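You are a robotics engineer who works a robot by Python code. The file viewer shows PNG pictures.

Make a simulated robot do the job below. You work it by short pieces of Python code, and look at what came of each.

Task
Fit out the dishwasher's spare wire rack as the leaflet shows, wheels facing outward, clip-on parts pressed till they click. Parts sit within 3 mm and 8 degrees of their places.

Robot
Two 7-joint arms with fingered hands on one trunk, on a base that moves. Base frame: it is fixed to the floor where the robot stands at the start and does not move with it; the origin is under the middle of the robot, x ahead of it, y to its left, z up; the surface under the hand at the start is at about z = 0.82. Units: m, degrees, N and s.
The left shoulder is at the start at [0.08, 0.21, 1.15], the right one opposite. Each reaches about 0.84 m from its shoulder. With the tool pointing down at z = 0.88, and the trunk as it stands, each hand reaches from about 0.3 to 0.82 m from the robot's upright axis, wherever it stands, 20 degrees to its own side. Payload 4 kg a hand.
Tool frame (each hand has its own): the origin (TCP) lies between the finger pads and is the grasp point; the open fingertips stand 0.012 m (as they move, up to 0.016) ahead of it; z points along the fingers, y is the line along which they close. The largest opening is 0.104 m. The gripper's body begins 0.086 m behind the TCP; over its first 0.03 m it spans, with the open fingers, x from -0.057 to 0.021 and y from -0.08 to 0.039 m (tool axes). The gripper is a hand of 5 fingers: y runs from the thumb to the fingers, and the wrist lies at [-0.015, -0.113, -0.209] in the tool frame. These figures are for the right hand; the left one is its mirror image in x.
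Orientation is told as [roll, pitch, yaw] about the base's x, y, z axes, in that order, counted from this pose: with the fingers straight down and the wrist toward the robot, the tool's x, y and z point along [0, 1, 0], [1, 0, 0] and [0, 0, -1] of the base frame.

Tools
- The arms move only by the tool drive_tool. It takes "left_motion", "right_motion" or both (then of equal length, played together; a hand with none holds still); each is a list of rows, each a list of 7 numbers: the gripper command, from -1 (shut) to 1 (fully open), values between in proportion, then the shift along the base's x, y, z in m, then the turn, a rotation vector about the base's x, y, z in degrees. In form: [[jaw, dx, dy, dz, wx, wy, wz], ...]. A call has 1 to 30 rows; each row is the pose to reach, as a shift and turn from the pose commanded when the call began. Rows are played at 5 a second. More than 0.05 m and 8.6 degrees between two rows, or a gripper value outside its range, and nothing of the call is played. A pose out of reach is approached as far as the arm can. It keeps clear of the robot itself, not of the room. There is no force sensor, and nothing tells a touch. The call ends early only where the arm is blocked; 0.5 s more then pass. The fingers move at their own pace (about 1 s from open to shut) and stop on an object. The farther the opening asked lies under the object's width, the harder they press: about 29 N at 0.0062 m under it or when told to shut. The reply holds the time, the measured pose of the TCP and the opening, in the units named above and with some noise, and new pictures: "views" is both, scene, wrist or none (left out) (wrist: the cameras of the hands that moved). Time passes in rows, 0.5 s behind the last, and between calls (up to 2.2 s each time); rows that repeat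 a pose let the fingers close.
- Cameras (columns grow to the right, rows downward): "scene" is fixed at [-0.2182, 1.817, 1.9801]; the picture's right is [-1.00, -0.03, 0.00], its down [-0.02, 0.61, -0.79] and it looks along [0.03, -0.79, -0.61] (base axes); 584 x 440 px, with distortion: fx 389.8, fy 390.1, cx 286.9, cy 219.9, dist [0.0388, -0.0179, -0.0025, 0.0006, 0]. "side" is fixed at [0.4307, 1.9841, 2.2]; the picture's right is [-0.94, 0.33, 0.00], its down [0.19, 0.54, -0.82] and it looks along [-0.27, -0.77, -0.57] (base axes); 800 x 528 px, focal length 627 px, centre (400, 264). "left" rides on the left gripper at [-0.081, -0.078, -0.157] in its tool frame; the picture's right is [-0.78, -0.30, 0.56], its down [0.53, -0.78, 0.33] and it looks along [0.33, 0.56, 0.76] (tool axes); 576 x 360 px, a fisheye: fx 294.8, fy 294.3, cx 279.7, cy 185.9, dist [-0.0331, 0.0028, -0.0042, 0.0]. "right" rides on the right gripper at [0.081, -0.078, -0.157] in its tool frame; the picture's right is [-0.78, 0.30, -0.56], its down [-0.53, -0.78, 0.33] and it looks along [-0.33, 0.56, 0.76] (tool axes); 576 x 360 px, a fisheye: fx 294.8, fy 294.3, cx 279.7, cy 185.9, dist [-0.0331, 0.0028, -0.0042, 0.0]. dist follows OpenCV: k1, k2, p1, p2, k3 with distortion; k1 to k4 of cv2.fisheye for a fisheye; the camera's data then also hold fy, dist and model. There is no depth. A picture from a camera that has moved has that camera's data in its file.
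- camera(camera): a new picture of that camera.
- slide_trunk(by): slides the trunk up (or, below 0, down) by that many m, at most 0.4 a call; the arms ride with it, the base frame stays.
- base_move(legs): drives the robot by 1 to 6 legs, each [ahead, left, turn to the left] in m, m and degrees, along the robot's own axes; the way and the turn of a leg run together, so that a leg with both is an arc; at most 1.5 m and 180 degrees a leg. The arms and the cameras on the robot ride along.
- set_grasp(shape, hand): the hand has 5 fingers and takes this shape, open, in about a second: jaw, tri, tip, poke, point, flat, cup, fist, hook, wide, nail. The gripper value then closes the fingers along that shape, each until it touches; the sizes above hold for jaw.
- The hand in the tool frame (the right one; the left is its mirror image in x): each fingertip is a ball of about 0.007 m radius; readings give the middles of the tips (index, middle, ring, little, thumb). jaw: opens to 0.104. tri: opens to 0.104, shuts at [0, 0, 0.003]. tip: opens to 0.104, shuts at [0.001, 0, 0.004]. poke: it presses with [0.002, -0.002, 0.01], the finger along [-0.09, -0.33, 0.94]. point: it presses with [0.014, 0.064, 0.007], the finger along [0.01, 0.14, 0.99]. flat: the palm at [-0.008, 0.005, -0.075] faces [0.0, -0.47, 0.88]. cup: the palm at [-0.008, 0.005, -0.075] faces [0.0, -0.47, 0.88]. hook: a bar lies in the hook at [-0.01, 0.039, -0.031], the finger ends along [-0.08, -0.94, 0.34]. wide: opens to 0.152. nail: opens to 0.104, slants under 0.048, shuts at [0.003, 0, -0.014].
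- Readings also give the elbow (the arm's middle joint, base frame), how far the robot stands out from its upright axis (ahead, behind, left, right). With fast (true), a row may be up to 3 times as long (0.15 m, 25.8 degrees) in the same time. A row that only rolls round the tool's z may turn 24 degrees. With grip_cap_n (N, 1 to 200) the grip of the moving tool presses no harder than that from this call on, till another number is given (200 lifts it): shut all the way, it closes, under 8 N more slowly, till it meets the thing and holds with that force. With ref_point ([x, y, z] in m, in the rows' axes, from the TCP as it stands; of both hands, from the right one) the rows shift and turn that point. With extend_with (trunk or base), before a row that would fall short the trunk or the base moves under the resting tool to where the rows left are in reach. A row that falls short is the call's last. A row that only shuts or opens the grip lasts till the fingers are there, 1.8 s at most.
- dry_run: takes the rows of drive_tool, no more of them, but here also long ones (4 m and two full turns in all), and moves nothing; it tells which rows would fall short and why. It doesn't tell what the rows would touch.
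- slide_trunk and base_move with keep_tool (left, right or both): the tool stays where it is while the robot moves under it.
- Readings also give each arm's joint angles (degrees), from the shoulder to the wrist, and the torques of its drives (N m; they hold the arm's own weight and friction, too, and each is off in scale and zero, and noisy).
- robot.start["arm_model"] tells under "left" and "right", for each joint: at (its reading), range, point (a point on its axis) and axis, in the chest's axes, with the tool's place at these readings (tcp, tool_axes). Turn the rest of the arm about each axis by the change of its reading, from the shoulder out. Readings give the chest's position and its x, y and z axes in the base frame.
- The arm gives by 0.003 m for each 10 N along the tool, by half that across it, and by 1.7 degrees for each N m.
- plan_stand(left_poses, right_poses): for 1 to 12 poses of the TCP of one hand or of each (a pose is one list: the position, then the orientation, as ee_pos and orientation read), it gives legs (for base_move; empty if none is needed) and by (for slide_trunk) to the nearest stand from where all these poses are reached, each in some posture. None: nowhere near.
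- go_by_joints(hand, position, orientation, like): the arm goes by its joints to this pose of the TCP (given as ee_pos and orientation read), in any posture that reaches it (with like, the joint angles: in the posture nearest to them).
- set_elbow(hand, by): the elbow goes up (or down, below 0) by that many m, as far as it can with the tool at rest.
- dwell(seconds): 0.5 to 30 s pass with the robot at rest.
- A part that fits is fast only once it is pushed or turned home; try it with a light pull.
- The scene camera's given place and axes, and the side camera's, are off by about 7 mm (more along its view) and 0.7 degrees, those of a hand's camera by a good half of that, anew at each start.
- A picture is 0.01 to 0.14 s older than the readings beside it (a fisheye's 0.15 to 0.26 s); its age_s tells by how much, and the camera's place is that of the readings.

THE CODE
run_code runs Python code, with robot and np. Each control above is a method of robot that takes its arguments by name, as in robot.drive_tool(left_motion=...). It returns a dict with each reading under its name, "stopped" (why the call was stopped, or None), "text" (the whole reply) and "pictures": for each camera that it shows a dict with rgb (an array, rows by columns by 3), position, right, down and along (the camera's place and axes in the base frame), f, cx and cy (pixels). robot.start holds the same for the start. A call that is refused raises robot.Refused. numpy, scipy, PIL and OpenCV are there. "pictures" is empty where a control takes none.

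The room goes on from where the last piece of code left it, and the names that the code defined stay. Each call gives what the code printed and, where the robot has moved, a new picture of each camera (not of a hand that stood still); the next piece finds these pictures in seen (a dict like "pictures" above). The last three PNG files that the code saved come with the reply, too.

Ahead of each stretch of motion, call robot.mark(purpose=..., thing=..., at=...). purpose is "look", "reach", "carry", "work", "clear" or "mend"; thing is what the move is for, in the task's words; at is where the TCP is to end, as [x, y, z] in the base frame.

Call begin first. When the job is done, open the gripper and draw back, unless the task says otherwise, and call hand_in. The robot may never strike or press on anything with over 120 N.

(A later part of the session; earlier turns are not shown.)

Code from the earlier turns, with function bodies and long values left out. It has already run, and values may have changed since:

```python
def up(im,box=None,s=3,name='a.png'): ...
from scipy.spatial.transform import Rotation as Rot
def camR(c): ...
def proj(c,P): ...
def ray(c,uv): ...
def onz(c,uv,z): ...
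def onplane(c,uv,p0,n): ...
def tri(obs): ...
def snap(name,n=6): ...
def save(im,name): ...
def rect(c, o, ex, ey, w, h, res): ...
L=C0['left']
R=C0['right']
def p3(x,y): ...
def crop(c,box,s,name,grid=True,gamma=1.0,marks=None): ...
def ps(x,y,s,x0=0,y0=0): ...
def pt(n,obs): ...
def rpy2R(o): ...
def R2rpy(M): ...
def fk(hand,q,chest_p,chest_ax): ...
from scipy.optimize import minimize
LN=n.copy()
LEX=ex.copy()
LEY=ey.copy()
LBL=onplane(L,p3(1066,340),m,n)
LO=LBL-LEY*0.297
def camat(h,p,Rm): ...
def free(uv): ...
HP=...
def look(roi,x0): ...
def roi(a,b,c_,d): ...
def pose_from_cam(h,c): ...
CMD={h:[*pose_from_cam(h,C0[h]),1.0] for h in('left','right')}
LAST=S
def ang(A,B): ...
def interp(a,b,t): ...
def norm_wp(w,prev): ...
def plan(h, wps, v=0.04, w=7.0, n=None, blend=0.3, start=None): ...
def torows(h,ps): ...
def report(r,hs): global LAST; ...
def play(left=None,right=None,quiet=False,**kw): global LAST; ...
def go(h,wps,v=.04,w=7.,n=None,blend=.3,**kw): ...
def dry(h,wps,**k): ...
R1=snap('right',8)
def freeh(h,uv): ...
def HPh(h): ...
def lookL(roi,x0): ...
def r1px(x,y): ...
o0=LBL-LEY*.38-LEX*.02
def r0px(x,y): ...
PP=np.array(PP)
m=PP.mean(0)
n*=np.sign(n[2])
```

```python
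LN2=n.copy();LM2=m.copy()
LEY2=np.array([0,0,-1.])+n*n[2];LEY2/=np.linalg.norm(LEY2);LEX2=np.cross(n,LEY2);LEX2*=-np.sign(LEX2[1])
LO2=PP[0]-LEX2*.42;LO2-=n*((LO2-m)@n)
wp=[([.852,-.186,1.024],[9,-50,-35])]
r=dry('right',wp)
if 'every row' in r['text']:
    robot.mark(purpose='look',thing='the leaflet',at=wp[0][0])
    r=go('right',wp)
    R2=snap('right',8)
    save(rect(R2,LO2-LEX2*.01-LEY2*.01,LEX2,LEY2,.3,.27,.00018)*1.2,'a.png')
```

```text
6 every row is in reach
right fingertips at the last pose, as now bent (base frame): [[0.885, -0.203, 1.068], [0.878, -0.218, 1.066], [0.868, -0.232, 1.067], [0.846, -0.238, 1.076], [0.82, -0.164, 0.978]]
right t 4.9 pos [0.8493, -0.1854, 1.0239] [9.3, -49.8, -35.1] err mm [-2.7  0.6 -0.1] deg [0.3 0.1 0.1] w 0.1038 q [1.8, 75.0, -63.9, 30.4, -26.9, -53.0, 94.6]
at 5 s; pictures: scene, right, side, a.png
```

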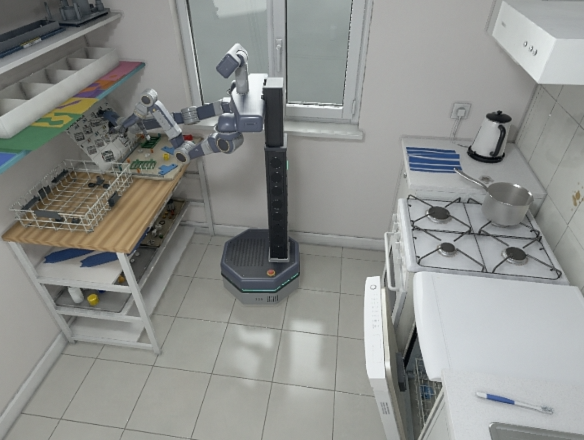

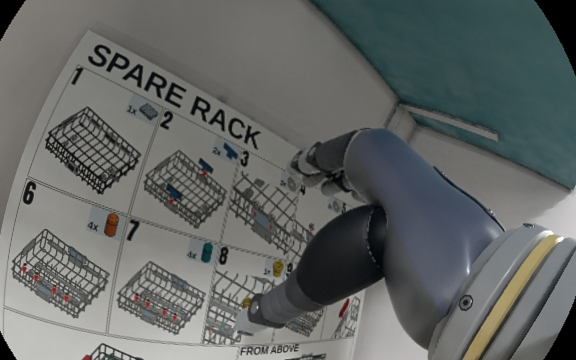

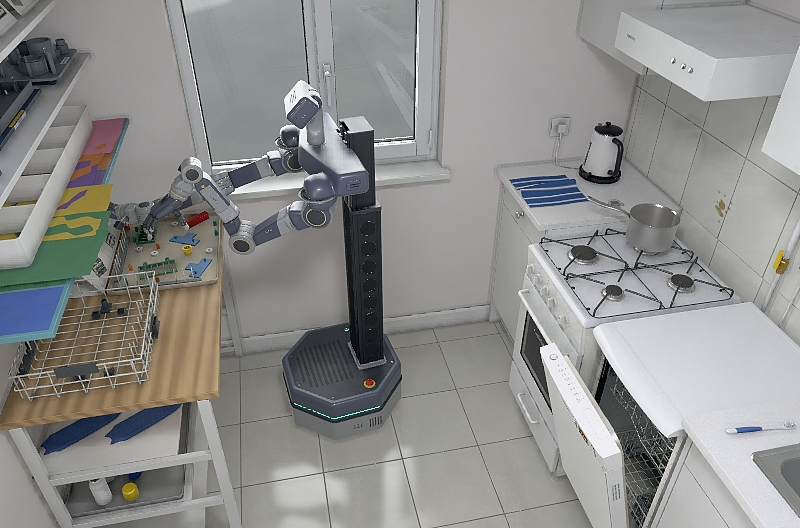

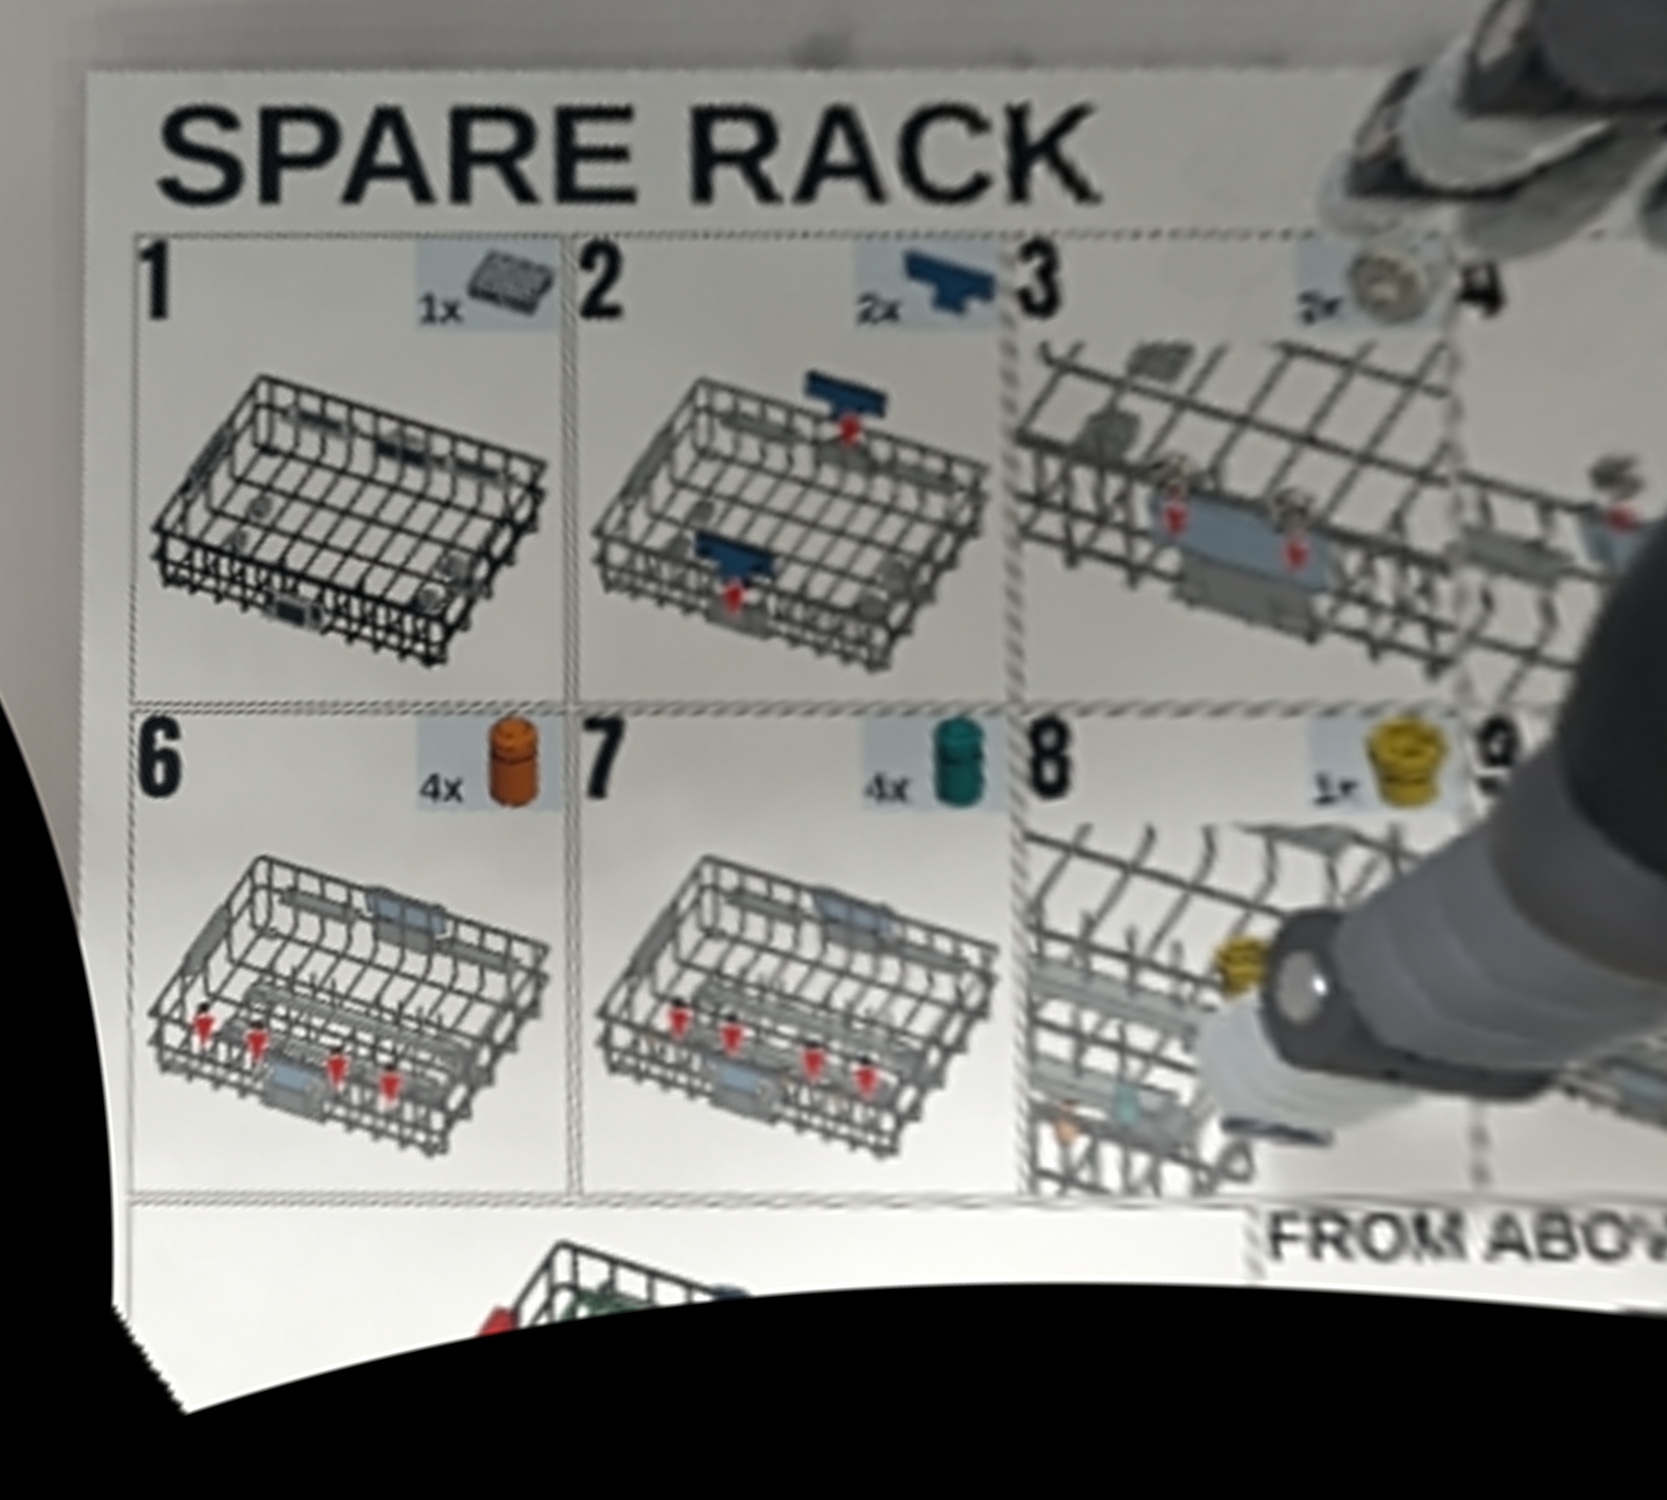

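```python
TH=np.radians(-7);U=np.array([np.cos(TH),np.sin(TH),0]);V=np.array([-np.sin(TH),np.cos(TH),0]);Z=np.array([0,0,1.])
def uvz(u,v,z): return U*u+V*v+Z*z
def touv(P): return np.asarray(P)@np.array([U,V,Z]).T
def lookG(h,roi,x0,zmin=1.0,pref=(0,-.2,0),wp=.03,nrm=Z,margin=8,extra=None):
    def f(x):
        Rm=rpy2R(x[3:]*100);c=camat(h,x[:3],Rm);P=x[:3]+HPh(h)@Rm.T
        d=roi-c['position'];dist=np.linalg.norm(d,axis=1);cs=-(d@nrm)/dist
        cost=np.mean(dist/np.sqrt(np.maximum(cs,.05)))
        cost+=0.01*np.sum(np.maximum(0,margin-freeh(h,proj(c,roi))))
        cost+=10*np.sum(np.maximum(0,zmin-P[:,2]))+10*np.sum(np.maximum(0,np.minimum(P[:,2]-1.2,P@U-.58)))+10*np.sum(np.maximum(0,-.33-P@V))
        sh=np.array(SH[h]);cost+=10*max(0,np.linalg.norm(P[-1]-sh)-.57)
        cost+=wp*np.sum((x[3:]-np.array(pref))**2)
        if extra: cost+=extra(x,Rm,c,P)
        return cost
    best=None
    for k in range(8):
        r=minimize(f,x0+np.random.randn(6)*[.03,.03,.03,.2,.2,.2],method='Nelder-Mead',options=dict(maxfev=2500,xatol=1e-4,fatol=1e-5))
        if best is None or r.fun<best.fun:best=r
    b=best;print(round(b.fun,3),b.x[:3].round(3),(b.x[3:]*100).round(0),'cam',camat(h,b.x[:3],rpy2R(b.x[3:]*100))['position'].round(3));return b
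SH={'left':[.08,.21,1.15],'right':[.08,-.21,1.15]}
ro=np.array([uvz(.62,.36,.89),uvz(.62,.3,.89),uvz(.62,.42,.89),uvz(1.,.36,.89),uvz(1.05,.36,.82),uvz(.98,.2,.9),uvz(.98,.52,.9),uvz(.8,.18,.86),uvz(.8,.58,.93),uvz(.67,.2,.91),uvz(.67,.52,.91)])
lookG('left',ro,np.array([.7,.35,1.02,0,-.2,.2]))
ro2=np.array([uvz(.62,.3,.89),uvz(.62,.42,.89),uvz(1.,.36,.89),uvz(1.05,.36,.82)])
lookG('left',ro2,np.array([.7,.35,1.02,0,-.2,.2]))
ro3=np.array([[.45,-.1,.83],[.5,0,.83],[.5,-.25,.83],[.56,-.33,.83],[.65,-.2,.83],[.7,-.25,.83]])
lookG('right',ro3,np.array([.55,-.25,.98,0,0,0]),zmin=.92,pref=(0,0,0))
```

```text
0.478 [0.701 0.304 1.054] [ 7. -0. 29.] cam [0.682 0.178 1.199]
0.435 [0.738 0.372 1.021] [ 15. -10.  24.] cam [0.694 0.223 1.136]
0.342 [ 0.546 -0.249  0.952] [-12.  19.   4.] cam [ 0.51  -0.139  1.107]
at 5 s; pictures: none, as the robot has not moved
```

```python
wl=[([.60,.22,1.03],[8,-8,12]),([.73,.36,1.02],[15,-10,24])]
wr=[([.72,-.22,1.0],[4,-28,-15]),([.57,-.25,.96],[-5,0,0])]
pl=plan('left',wl);pr=plan('right',wr)
print(len(pl),len(pr))
for h,pp in(('left',pl),('right',pr)):
    print(np.array([touv(p+Rm@HPh(h)[-1]) for p,Rm,j in pp]).round(3))
dry('left',wl);dry('right',wr)
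```

```text
11 11
[[0.44  0.148 1.289]
 [0.439 0.165 1.276]
 [0.439 0.186 1.259]
 [0.439 0.208 1.242]
 [0.446 0.23  1.227]
 [0.465 0.251 1.219]
 [0.491 0.272 1.215]
 [0.519 0.293 1.211]
 [0.547 0.315 1.207]
 [0.568 0.331 1.204]
 [0.575 0.337 1.203]]
[[ 0.636 -0.022  1.073]
 [ 0.615 -0.043  1.084]
 [ 0.589 -0.071  1.1  ]
 [ 0.566 -0.099  1.114]
 [ 0.546 -0.124  1.127]
 [ 0.529 -0.144  1.139]
 [ 0.515 -0.157  1.15 ]
 [ 0.503 -0.169  1.158]
 [ 0.493 -0.18   1.165]
 [ 0.486 -0.187  1.169]
 [ 0.484 -0.189  1.17 ]]
11 every row is in reach
left fingertips at the last pose, as now bent (base frame): [[0.783, 0.381, 1.027], [0.776, 0.396, 1.03], [0.77, 0.41, 1.039], [0.76, 0.416, 1.06], [0.675, 0.339, 1.009]]
11 every row is in reach
right fingertips at the last pose, as now bent (base frame): [[0.626, -0.244, 0.957], [0.627, -0.261, 0.957], [0.627, -0.277, 0.963], [0.625, -0.291, 0.983], [0.509, -0.25, 0.958]]
at 5 s; pictures: scene, side
```

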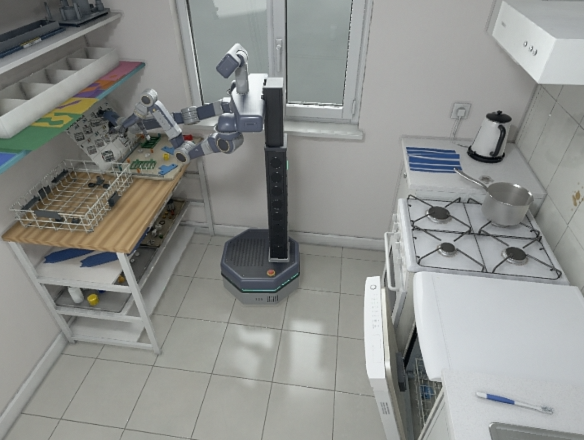

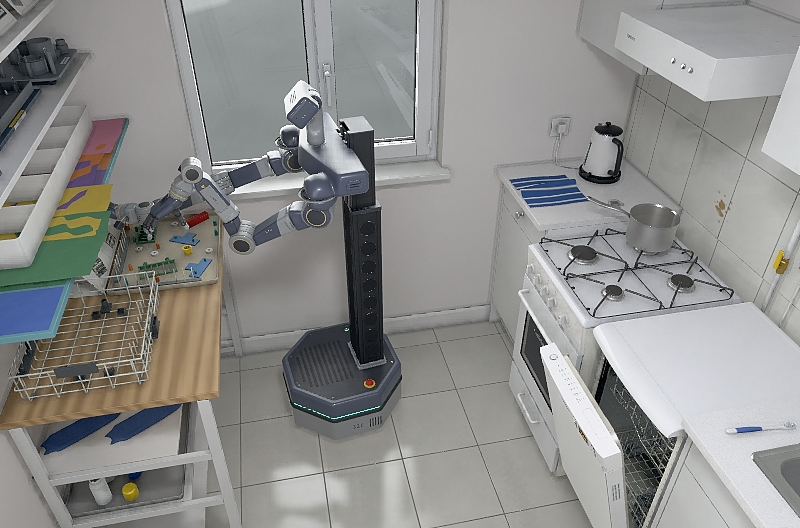

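```python
VIEWS={'L0':L,'R0':R,'R1':R1,'R2':R2}
for k,c in VIEWS.items(): c['hand']='left' if k[0]=='L' else 'right'; c.pop('all',None)
def shot(h,name=None,n=6):
    c=snap(h,n);c.pop('all');c['hand']=h;c['cmd']=[x.copy() if hasattr(x,'copy') else x for x in CMD[h]] if h in CMD else None
    if name is None:
        pre={'left':'L','right':'R','side':'D','scene':'C'}[h];name=pre+str(sum(k[0]==pre for k in VIEWS))
    VIEWS[name]=c;c['name']=name;print('shot',name);return c
robot.mark(purpose='look',thing='the wire rack and the parts in the tray',at=wl[-1][0])
play(left=plan('left',[([.61,.24,1.03],[8,-8,12])],n=8),right=plan('right',[([.70,-.22,.99],[3,-22,-12])],n=8))
L1=shot('left');R3=shot('right')
play(left=plan('left',wl[1:],n=7),right=plan('right',wr[1:],n=7))
L2=shot('left');R4=shot('right')
print(LAST['left_elbow'],LAST['right_elbow'])
crop(L1,(0,0,576,360),3,'a.png');crop(L2,(0,0,576,360),3,'b.png');crop(R4,(0,0,576,360),3,'c.png')
```

```text
left t 7.6 pos [0.6069, 0.2421, 1.0317] [8.1, -7.8, 12.0] err mm [-3.1  2.1  1.7] deg [0.1 0.2 0. ] w 0.1035 q [-8.6, 56.4, 9.7, 89.9, -23.2, -100.1, -4.0]
right t 7.6 pos [0.6955, -0.2192, 0.9915] [2.9, -21.9, -12.1] err mm [-4.5  0.8  1.5] deg [-0.1  0.1 -0.1] w 0.1038 q [33.7, 65.0, -59.5, 81.9, 18.3, -68.6, 46.3]
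shot L1
shot R3
left t 9.5 pos [0.7283, 0.3638, 1.022] [15.0, -9.9, 24.0] err mm [-1.7  3.8  2. ] deg [-0.   0.1 -0. ] w 0.1036 q [3.0, 72.6, 7.9, 47.6, -31.7, -76.0, 7.0]
right t 9.5 pos [0.5668, -0.2487, 0.9611] [-4.7, 0.2, 0.3] err mm [-3.2  1.3  1.1] deg [0.3 0.2 0.3] w 0.1038 q [45.8, 65.8, -60.1, 95.9, 41.0, -90.5, 28.5]
shot L2
shot R4
[0.3605, 0.2228, 1.0416] [0.2555, -0.4126, 1.0195]
at 9 s; pictures: scene, right, left, side, a.png, b.png, c.png
```

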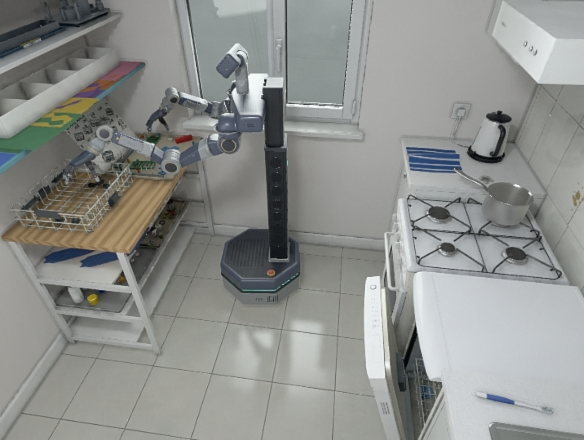

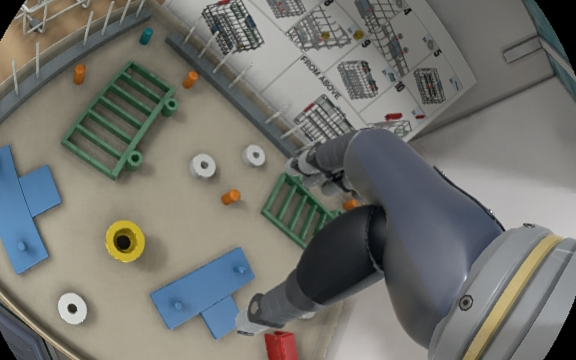

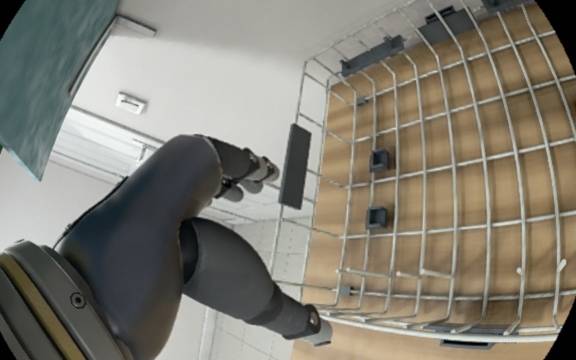

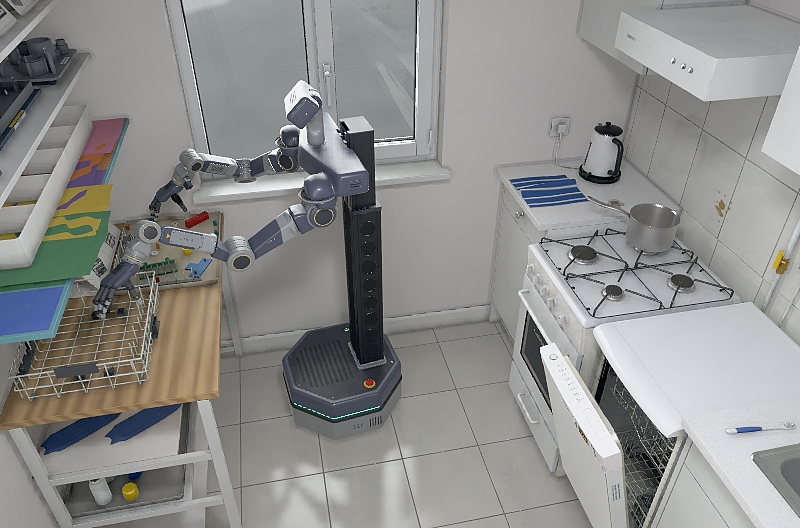

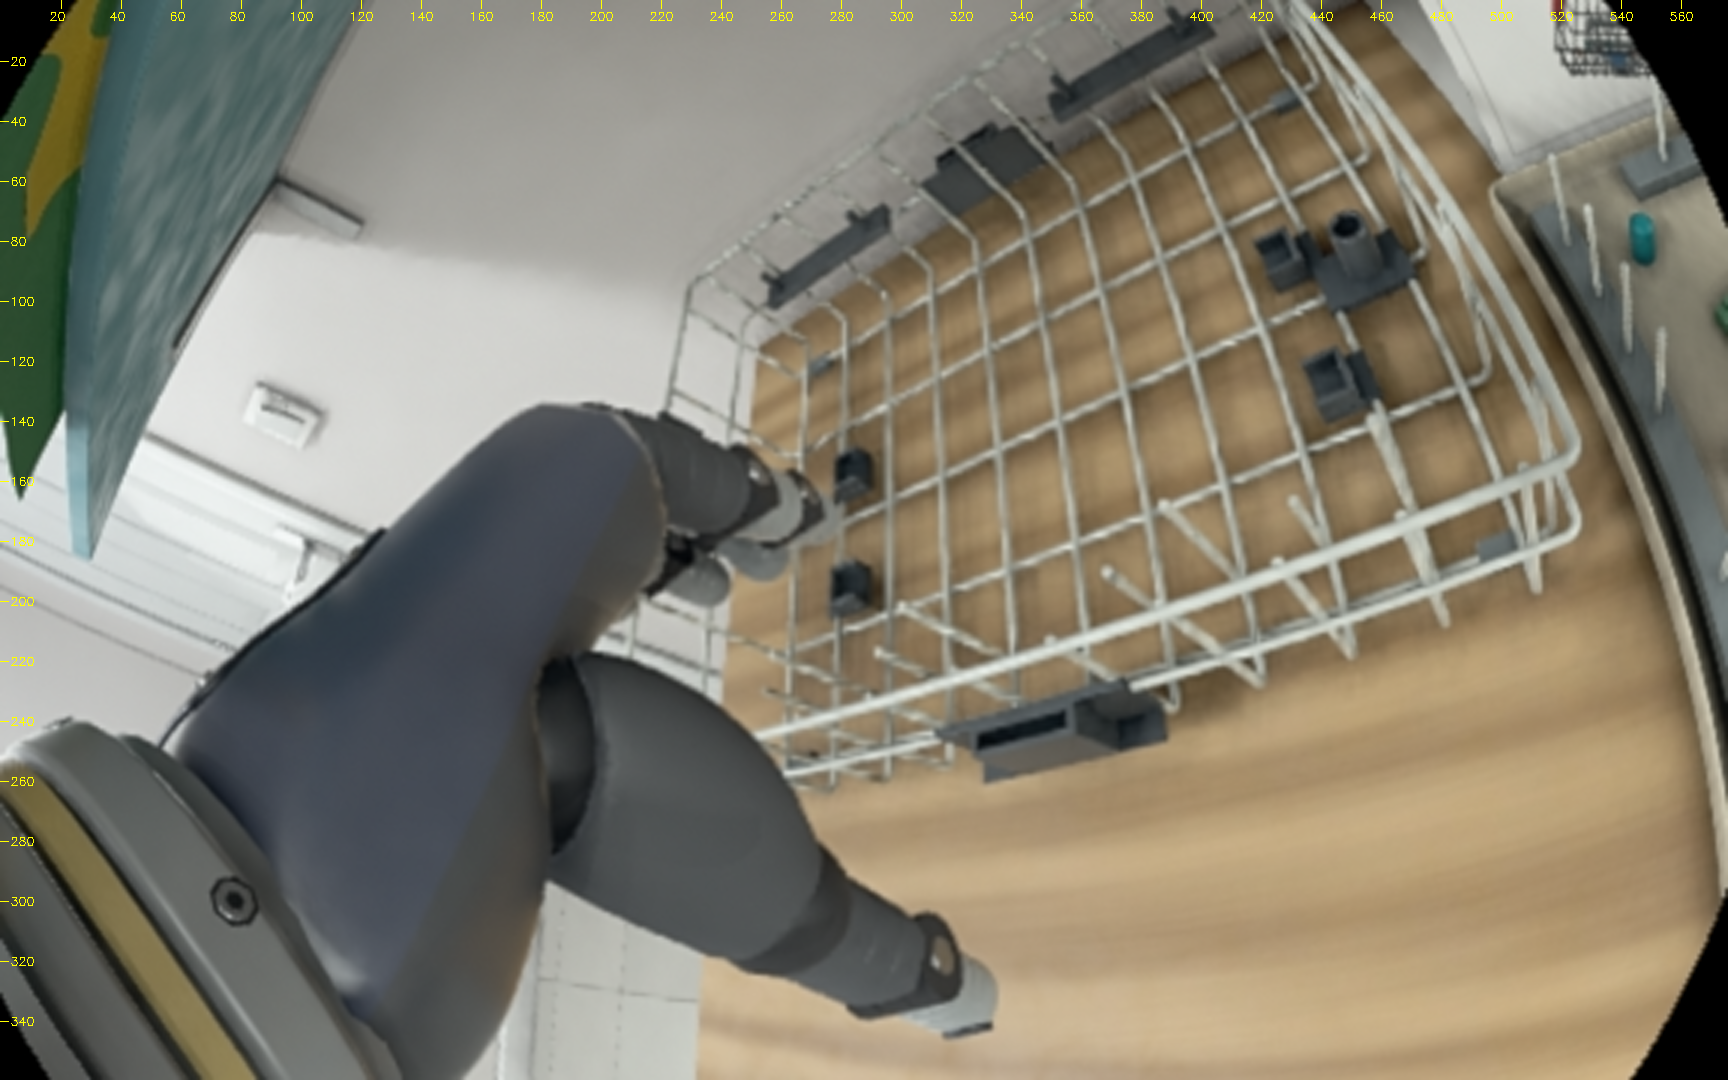

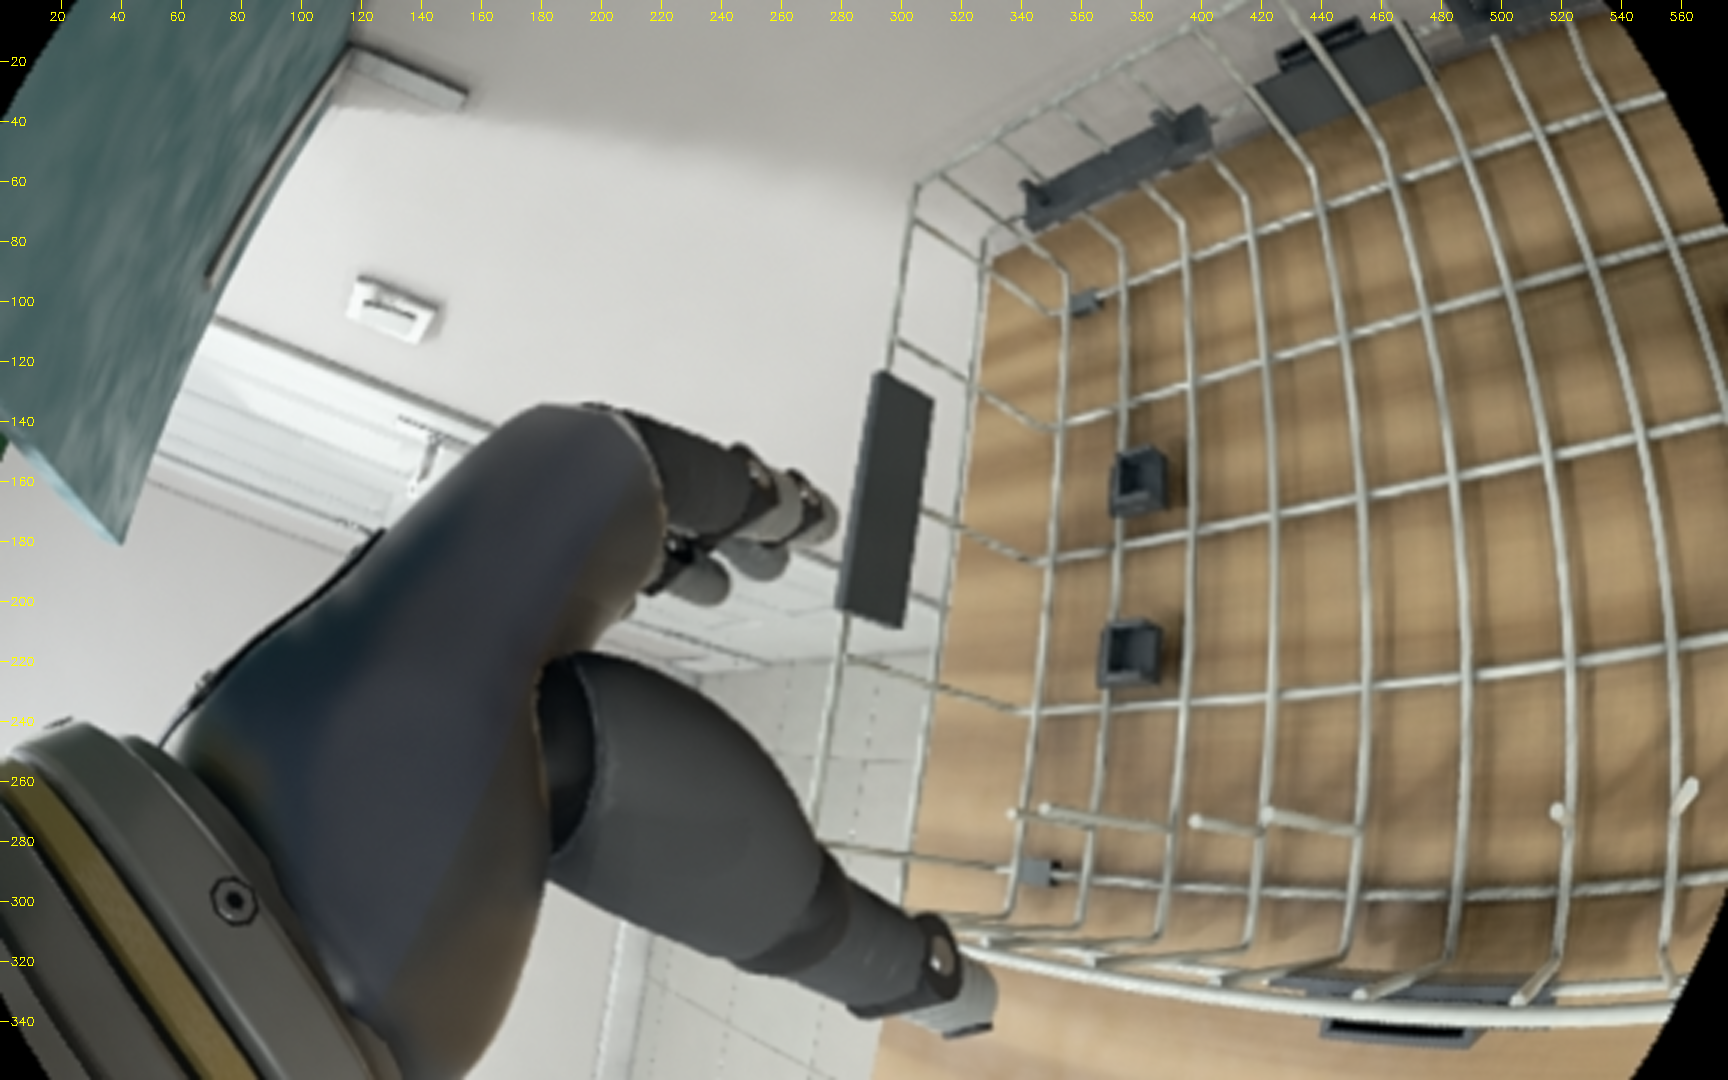

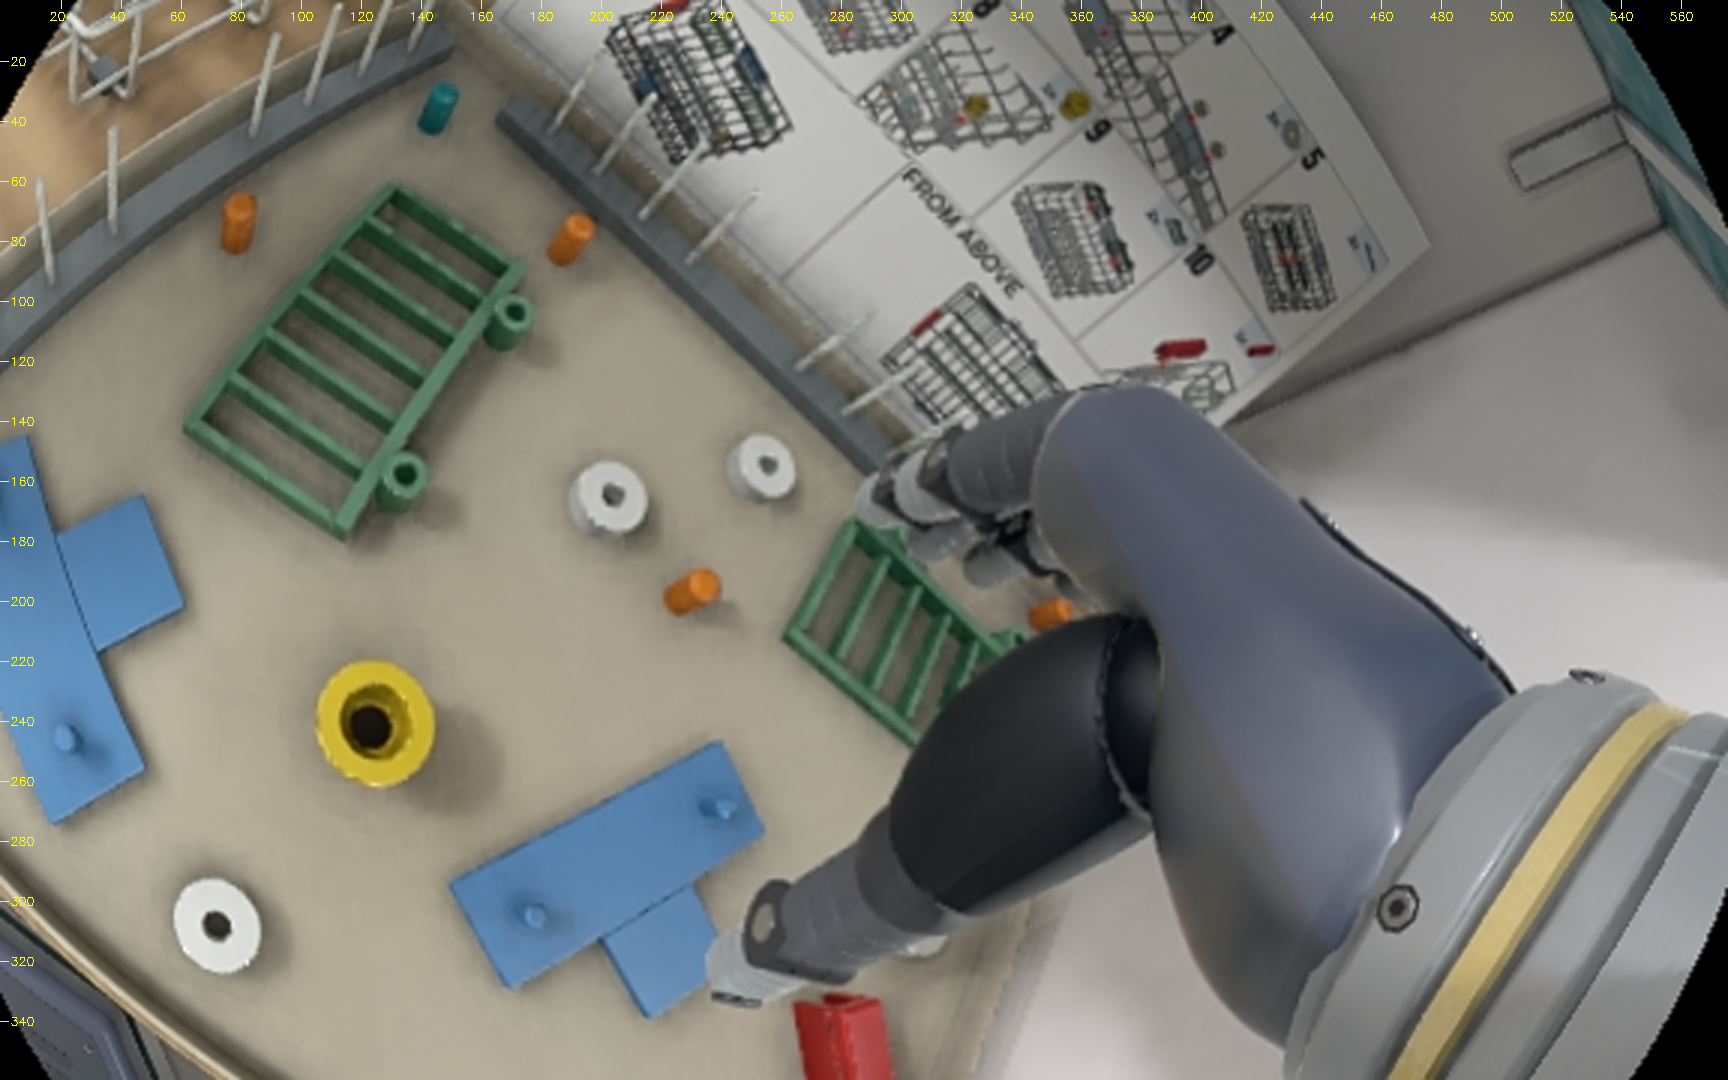

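```python
for k in('L1','L2','R3','R4'):
    c=VIEWS[k];p,Rm=pose_from_cam(c['hand'],c);print(k,((p-c['cmd'][0])*1e3).round(1),Rot.from_matrix(Rm@c['cmd'][1].T).as_rotvec(degrees=True).round(2))
r=robot.dry_run(left_motion=[[1,0,0,0,0,0,0]]);print(r['text'])
crop(R3,(0,0,576,360),3,'a.png')
def gray(im): return im.astype(np.float32).mean(2)
RES=.0005
names=['R0','R1','R2','R3','R4','L0']
RI={k:gray(rect(VIEWS[k],LO2,LEX2,LEY2,.42,.3,RES)) for k in names}
save(np.vstack([np.hstack([RI[k] for k in names[:2]]),np.hstack([RI[k] for k in names[2:4]]),np.hstack([RI[k] for k in names[4:]])]),'b.png')
```

```text
L1 [-2.5  1.9  1.3] [0.26 0.17 0.18]
L2 [-0.9  4.6  1.7] [0.22 0.22 0.06]
R3 [-3.4  0.6  0.2] [-0.26  0.02 -0.21]
R4 [-3.1  1.7  2.4] [0.11 0.15 0.15]
every row is in reach
left fingertips at the last pose, as now bent (base frame): [[0.783, 0.381, 1.027], [0.776, 0.396, 1.03], [0.77, 0.41, 1.039], [0.76, 0.416, 1.06], [0.675, 0.339, 1.009]]
at 9 s; pictures: scene, side, a.png, b.png
```

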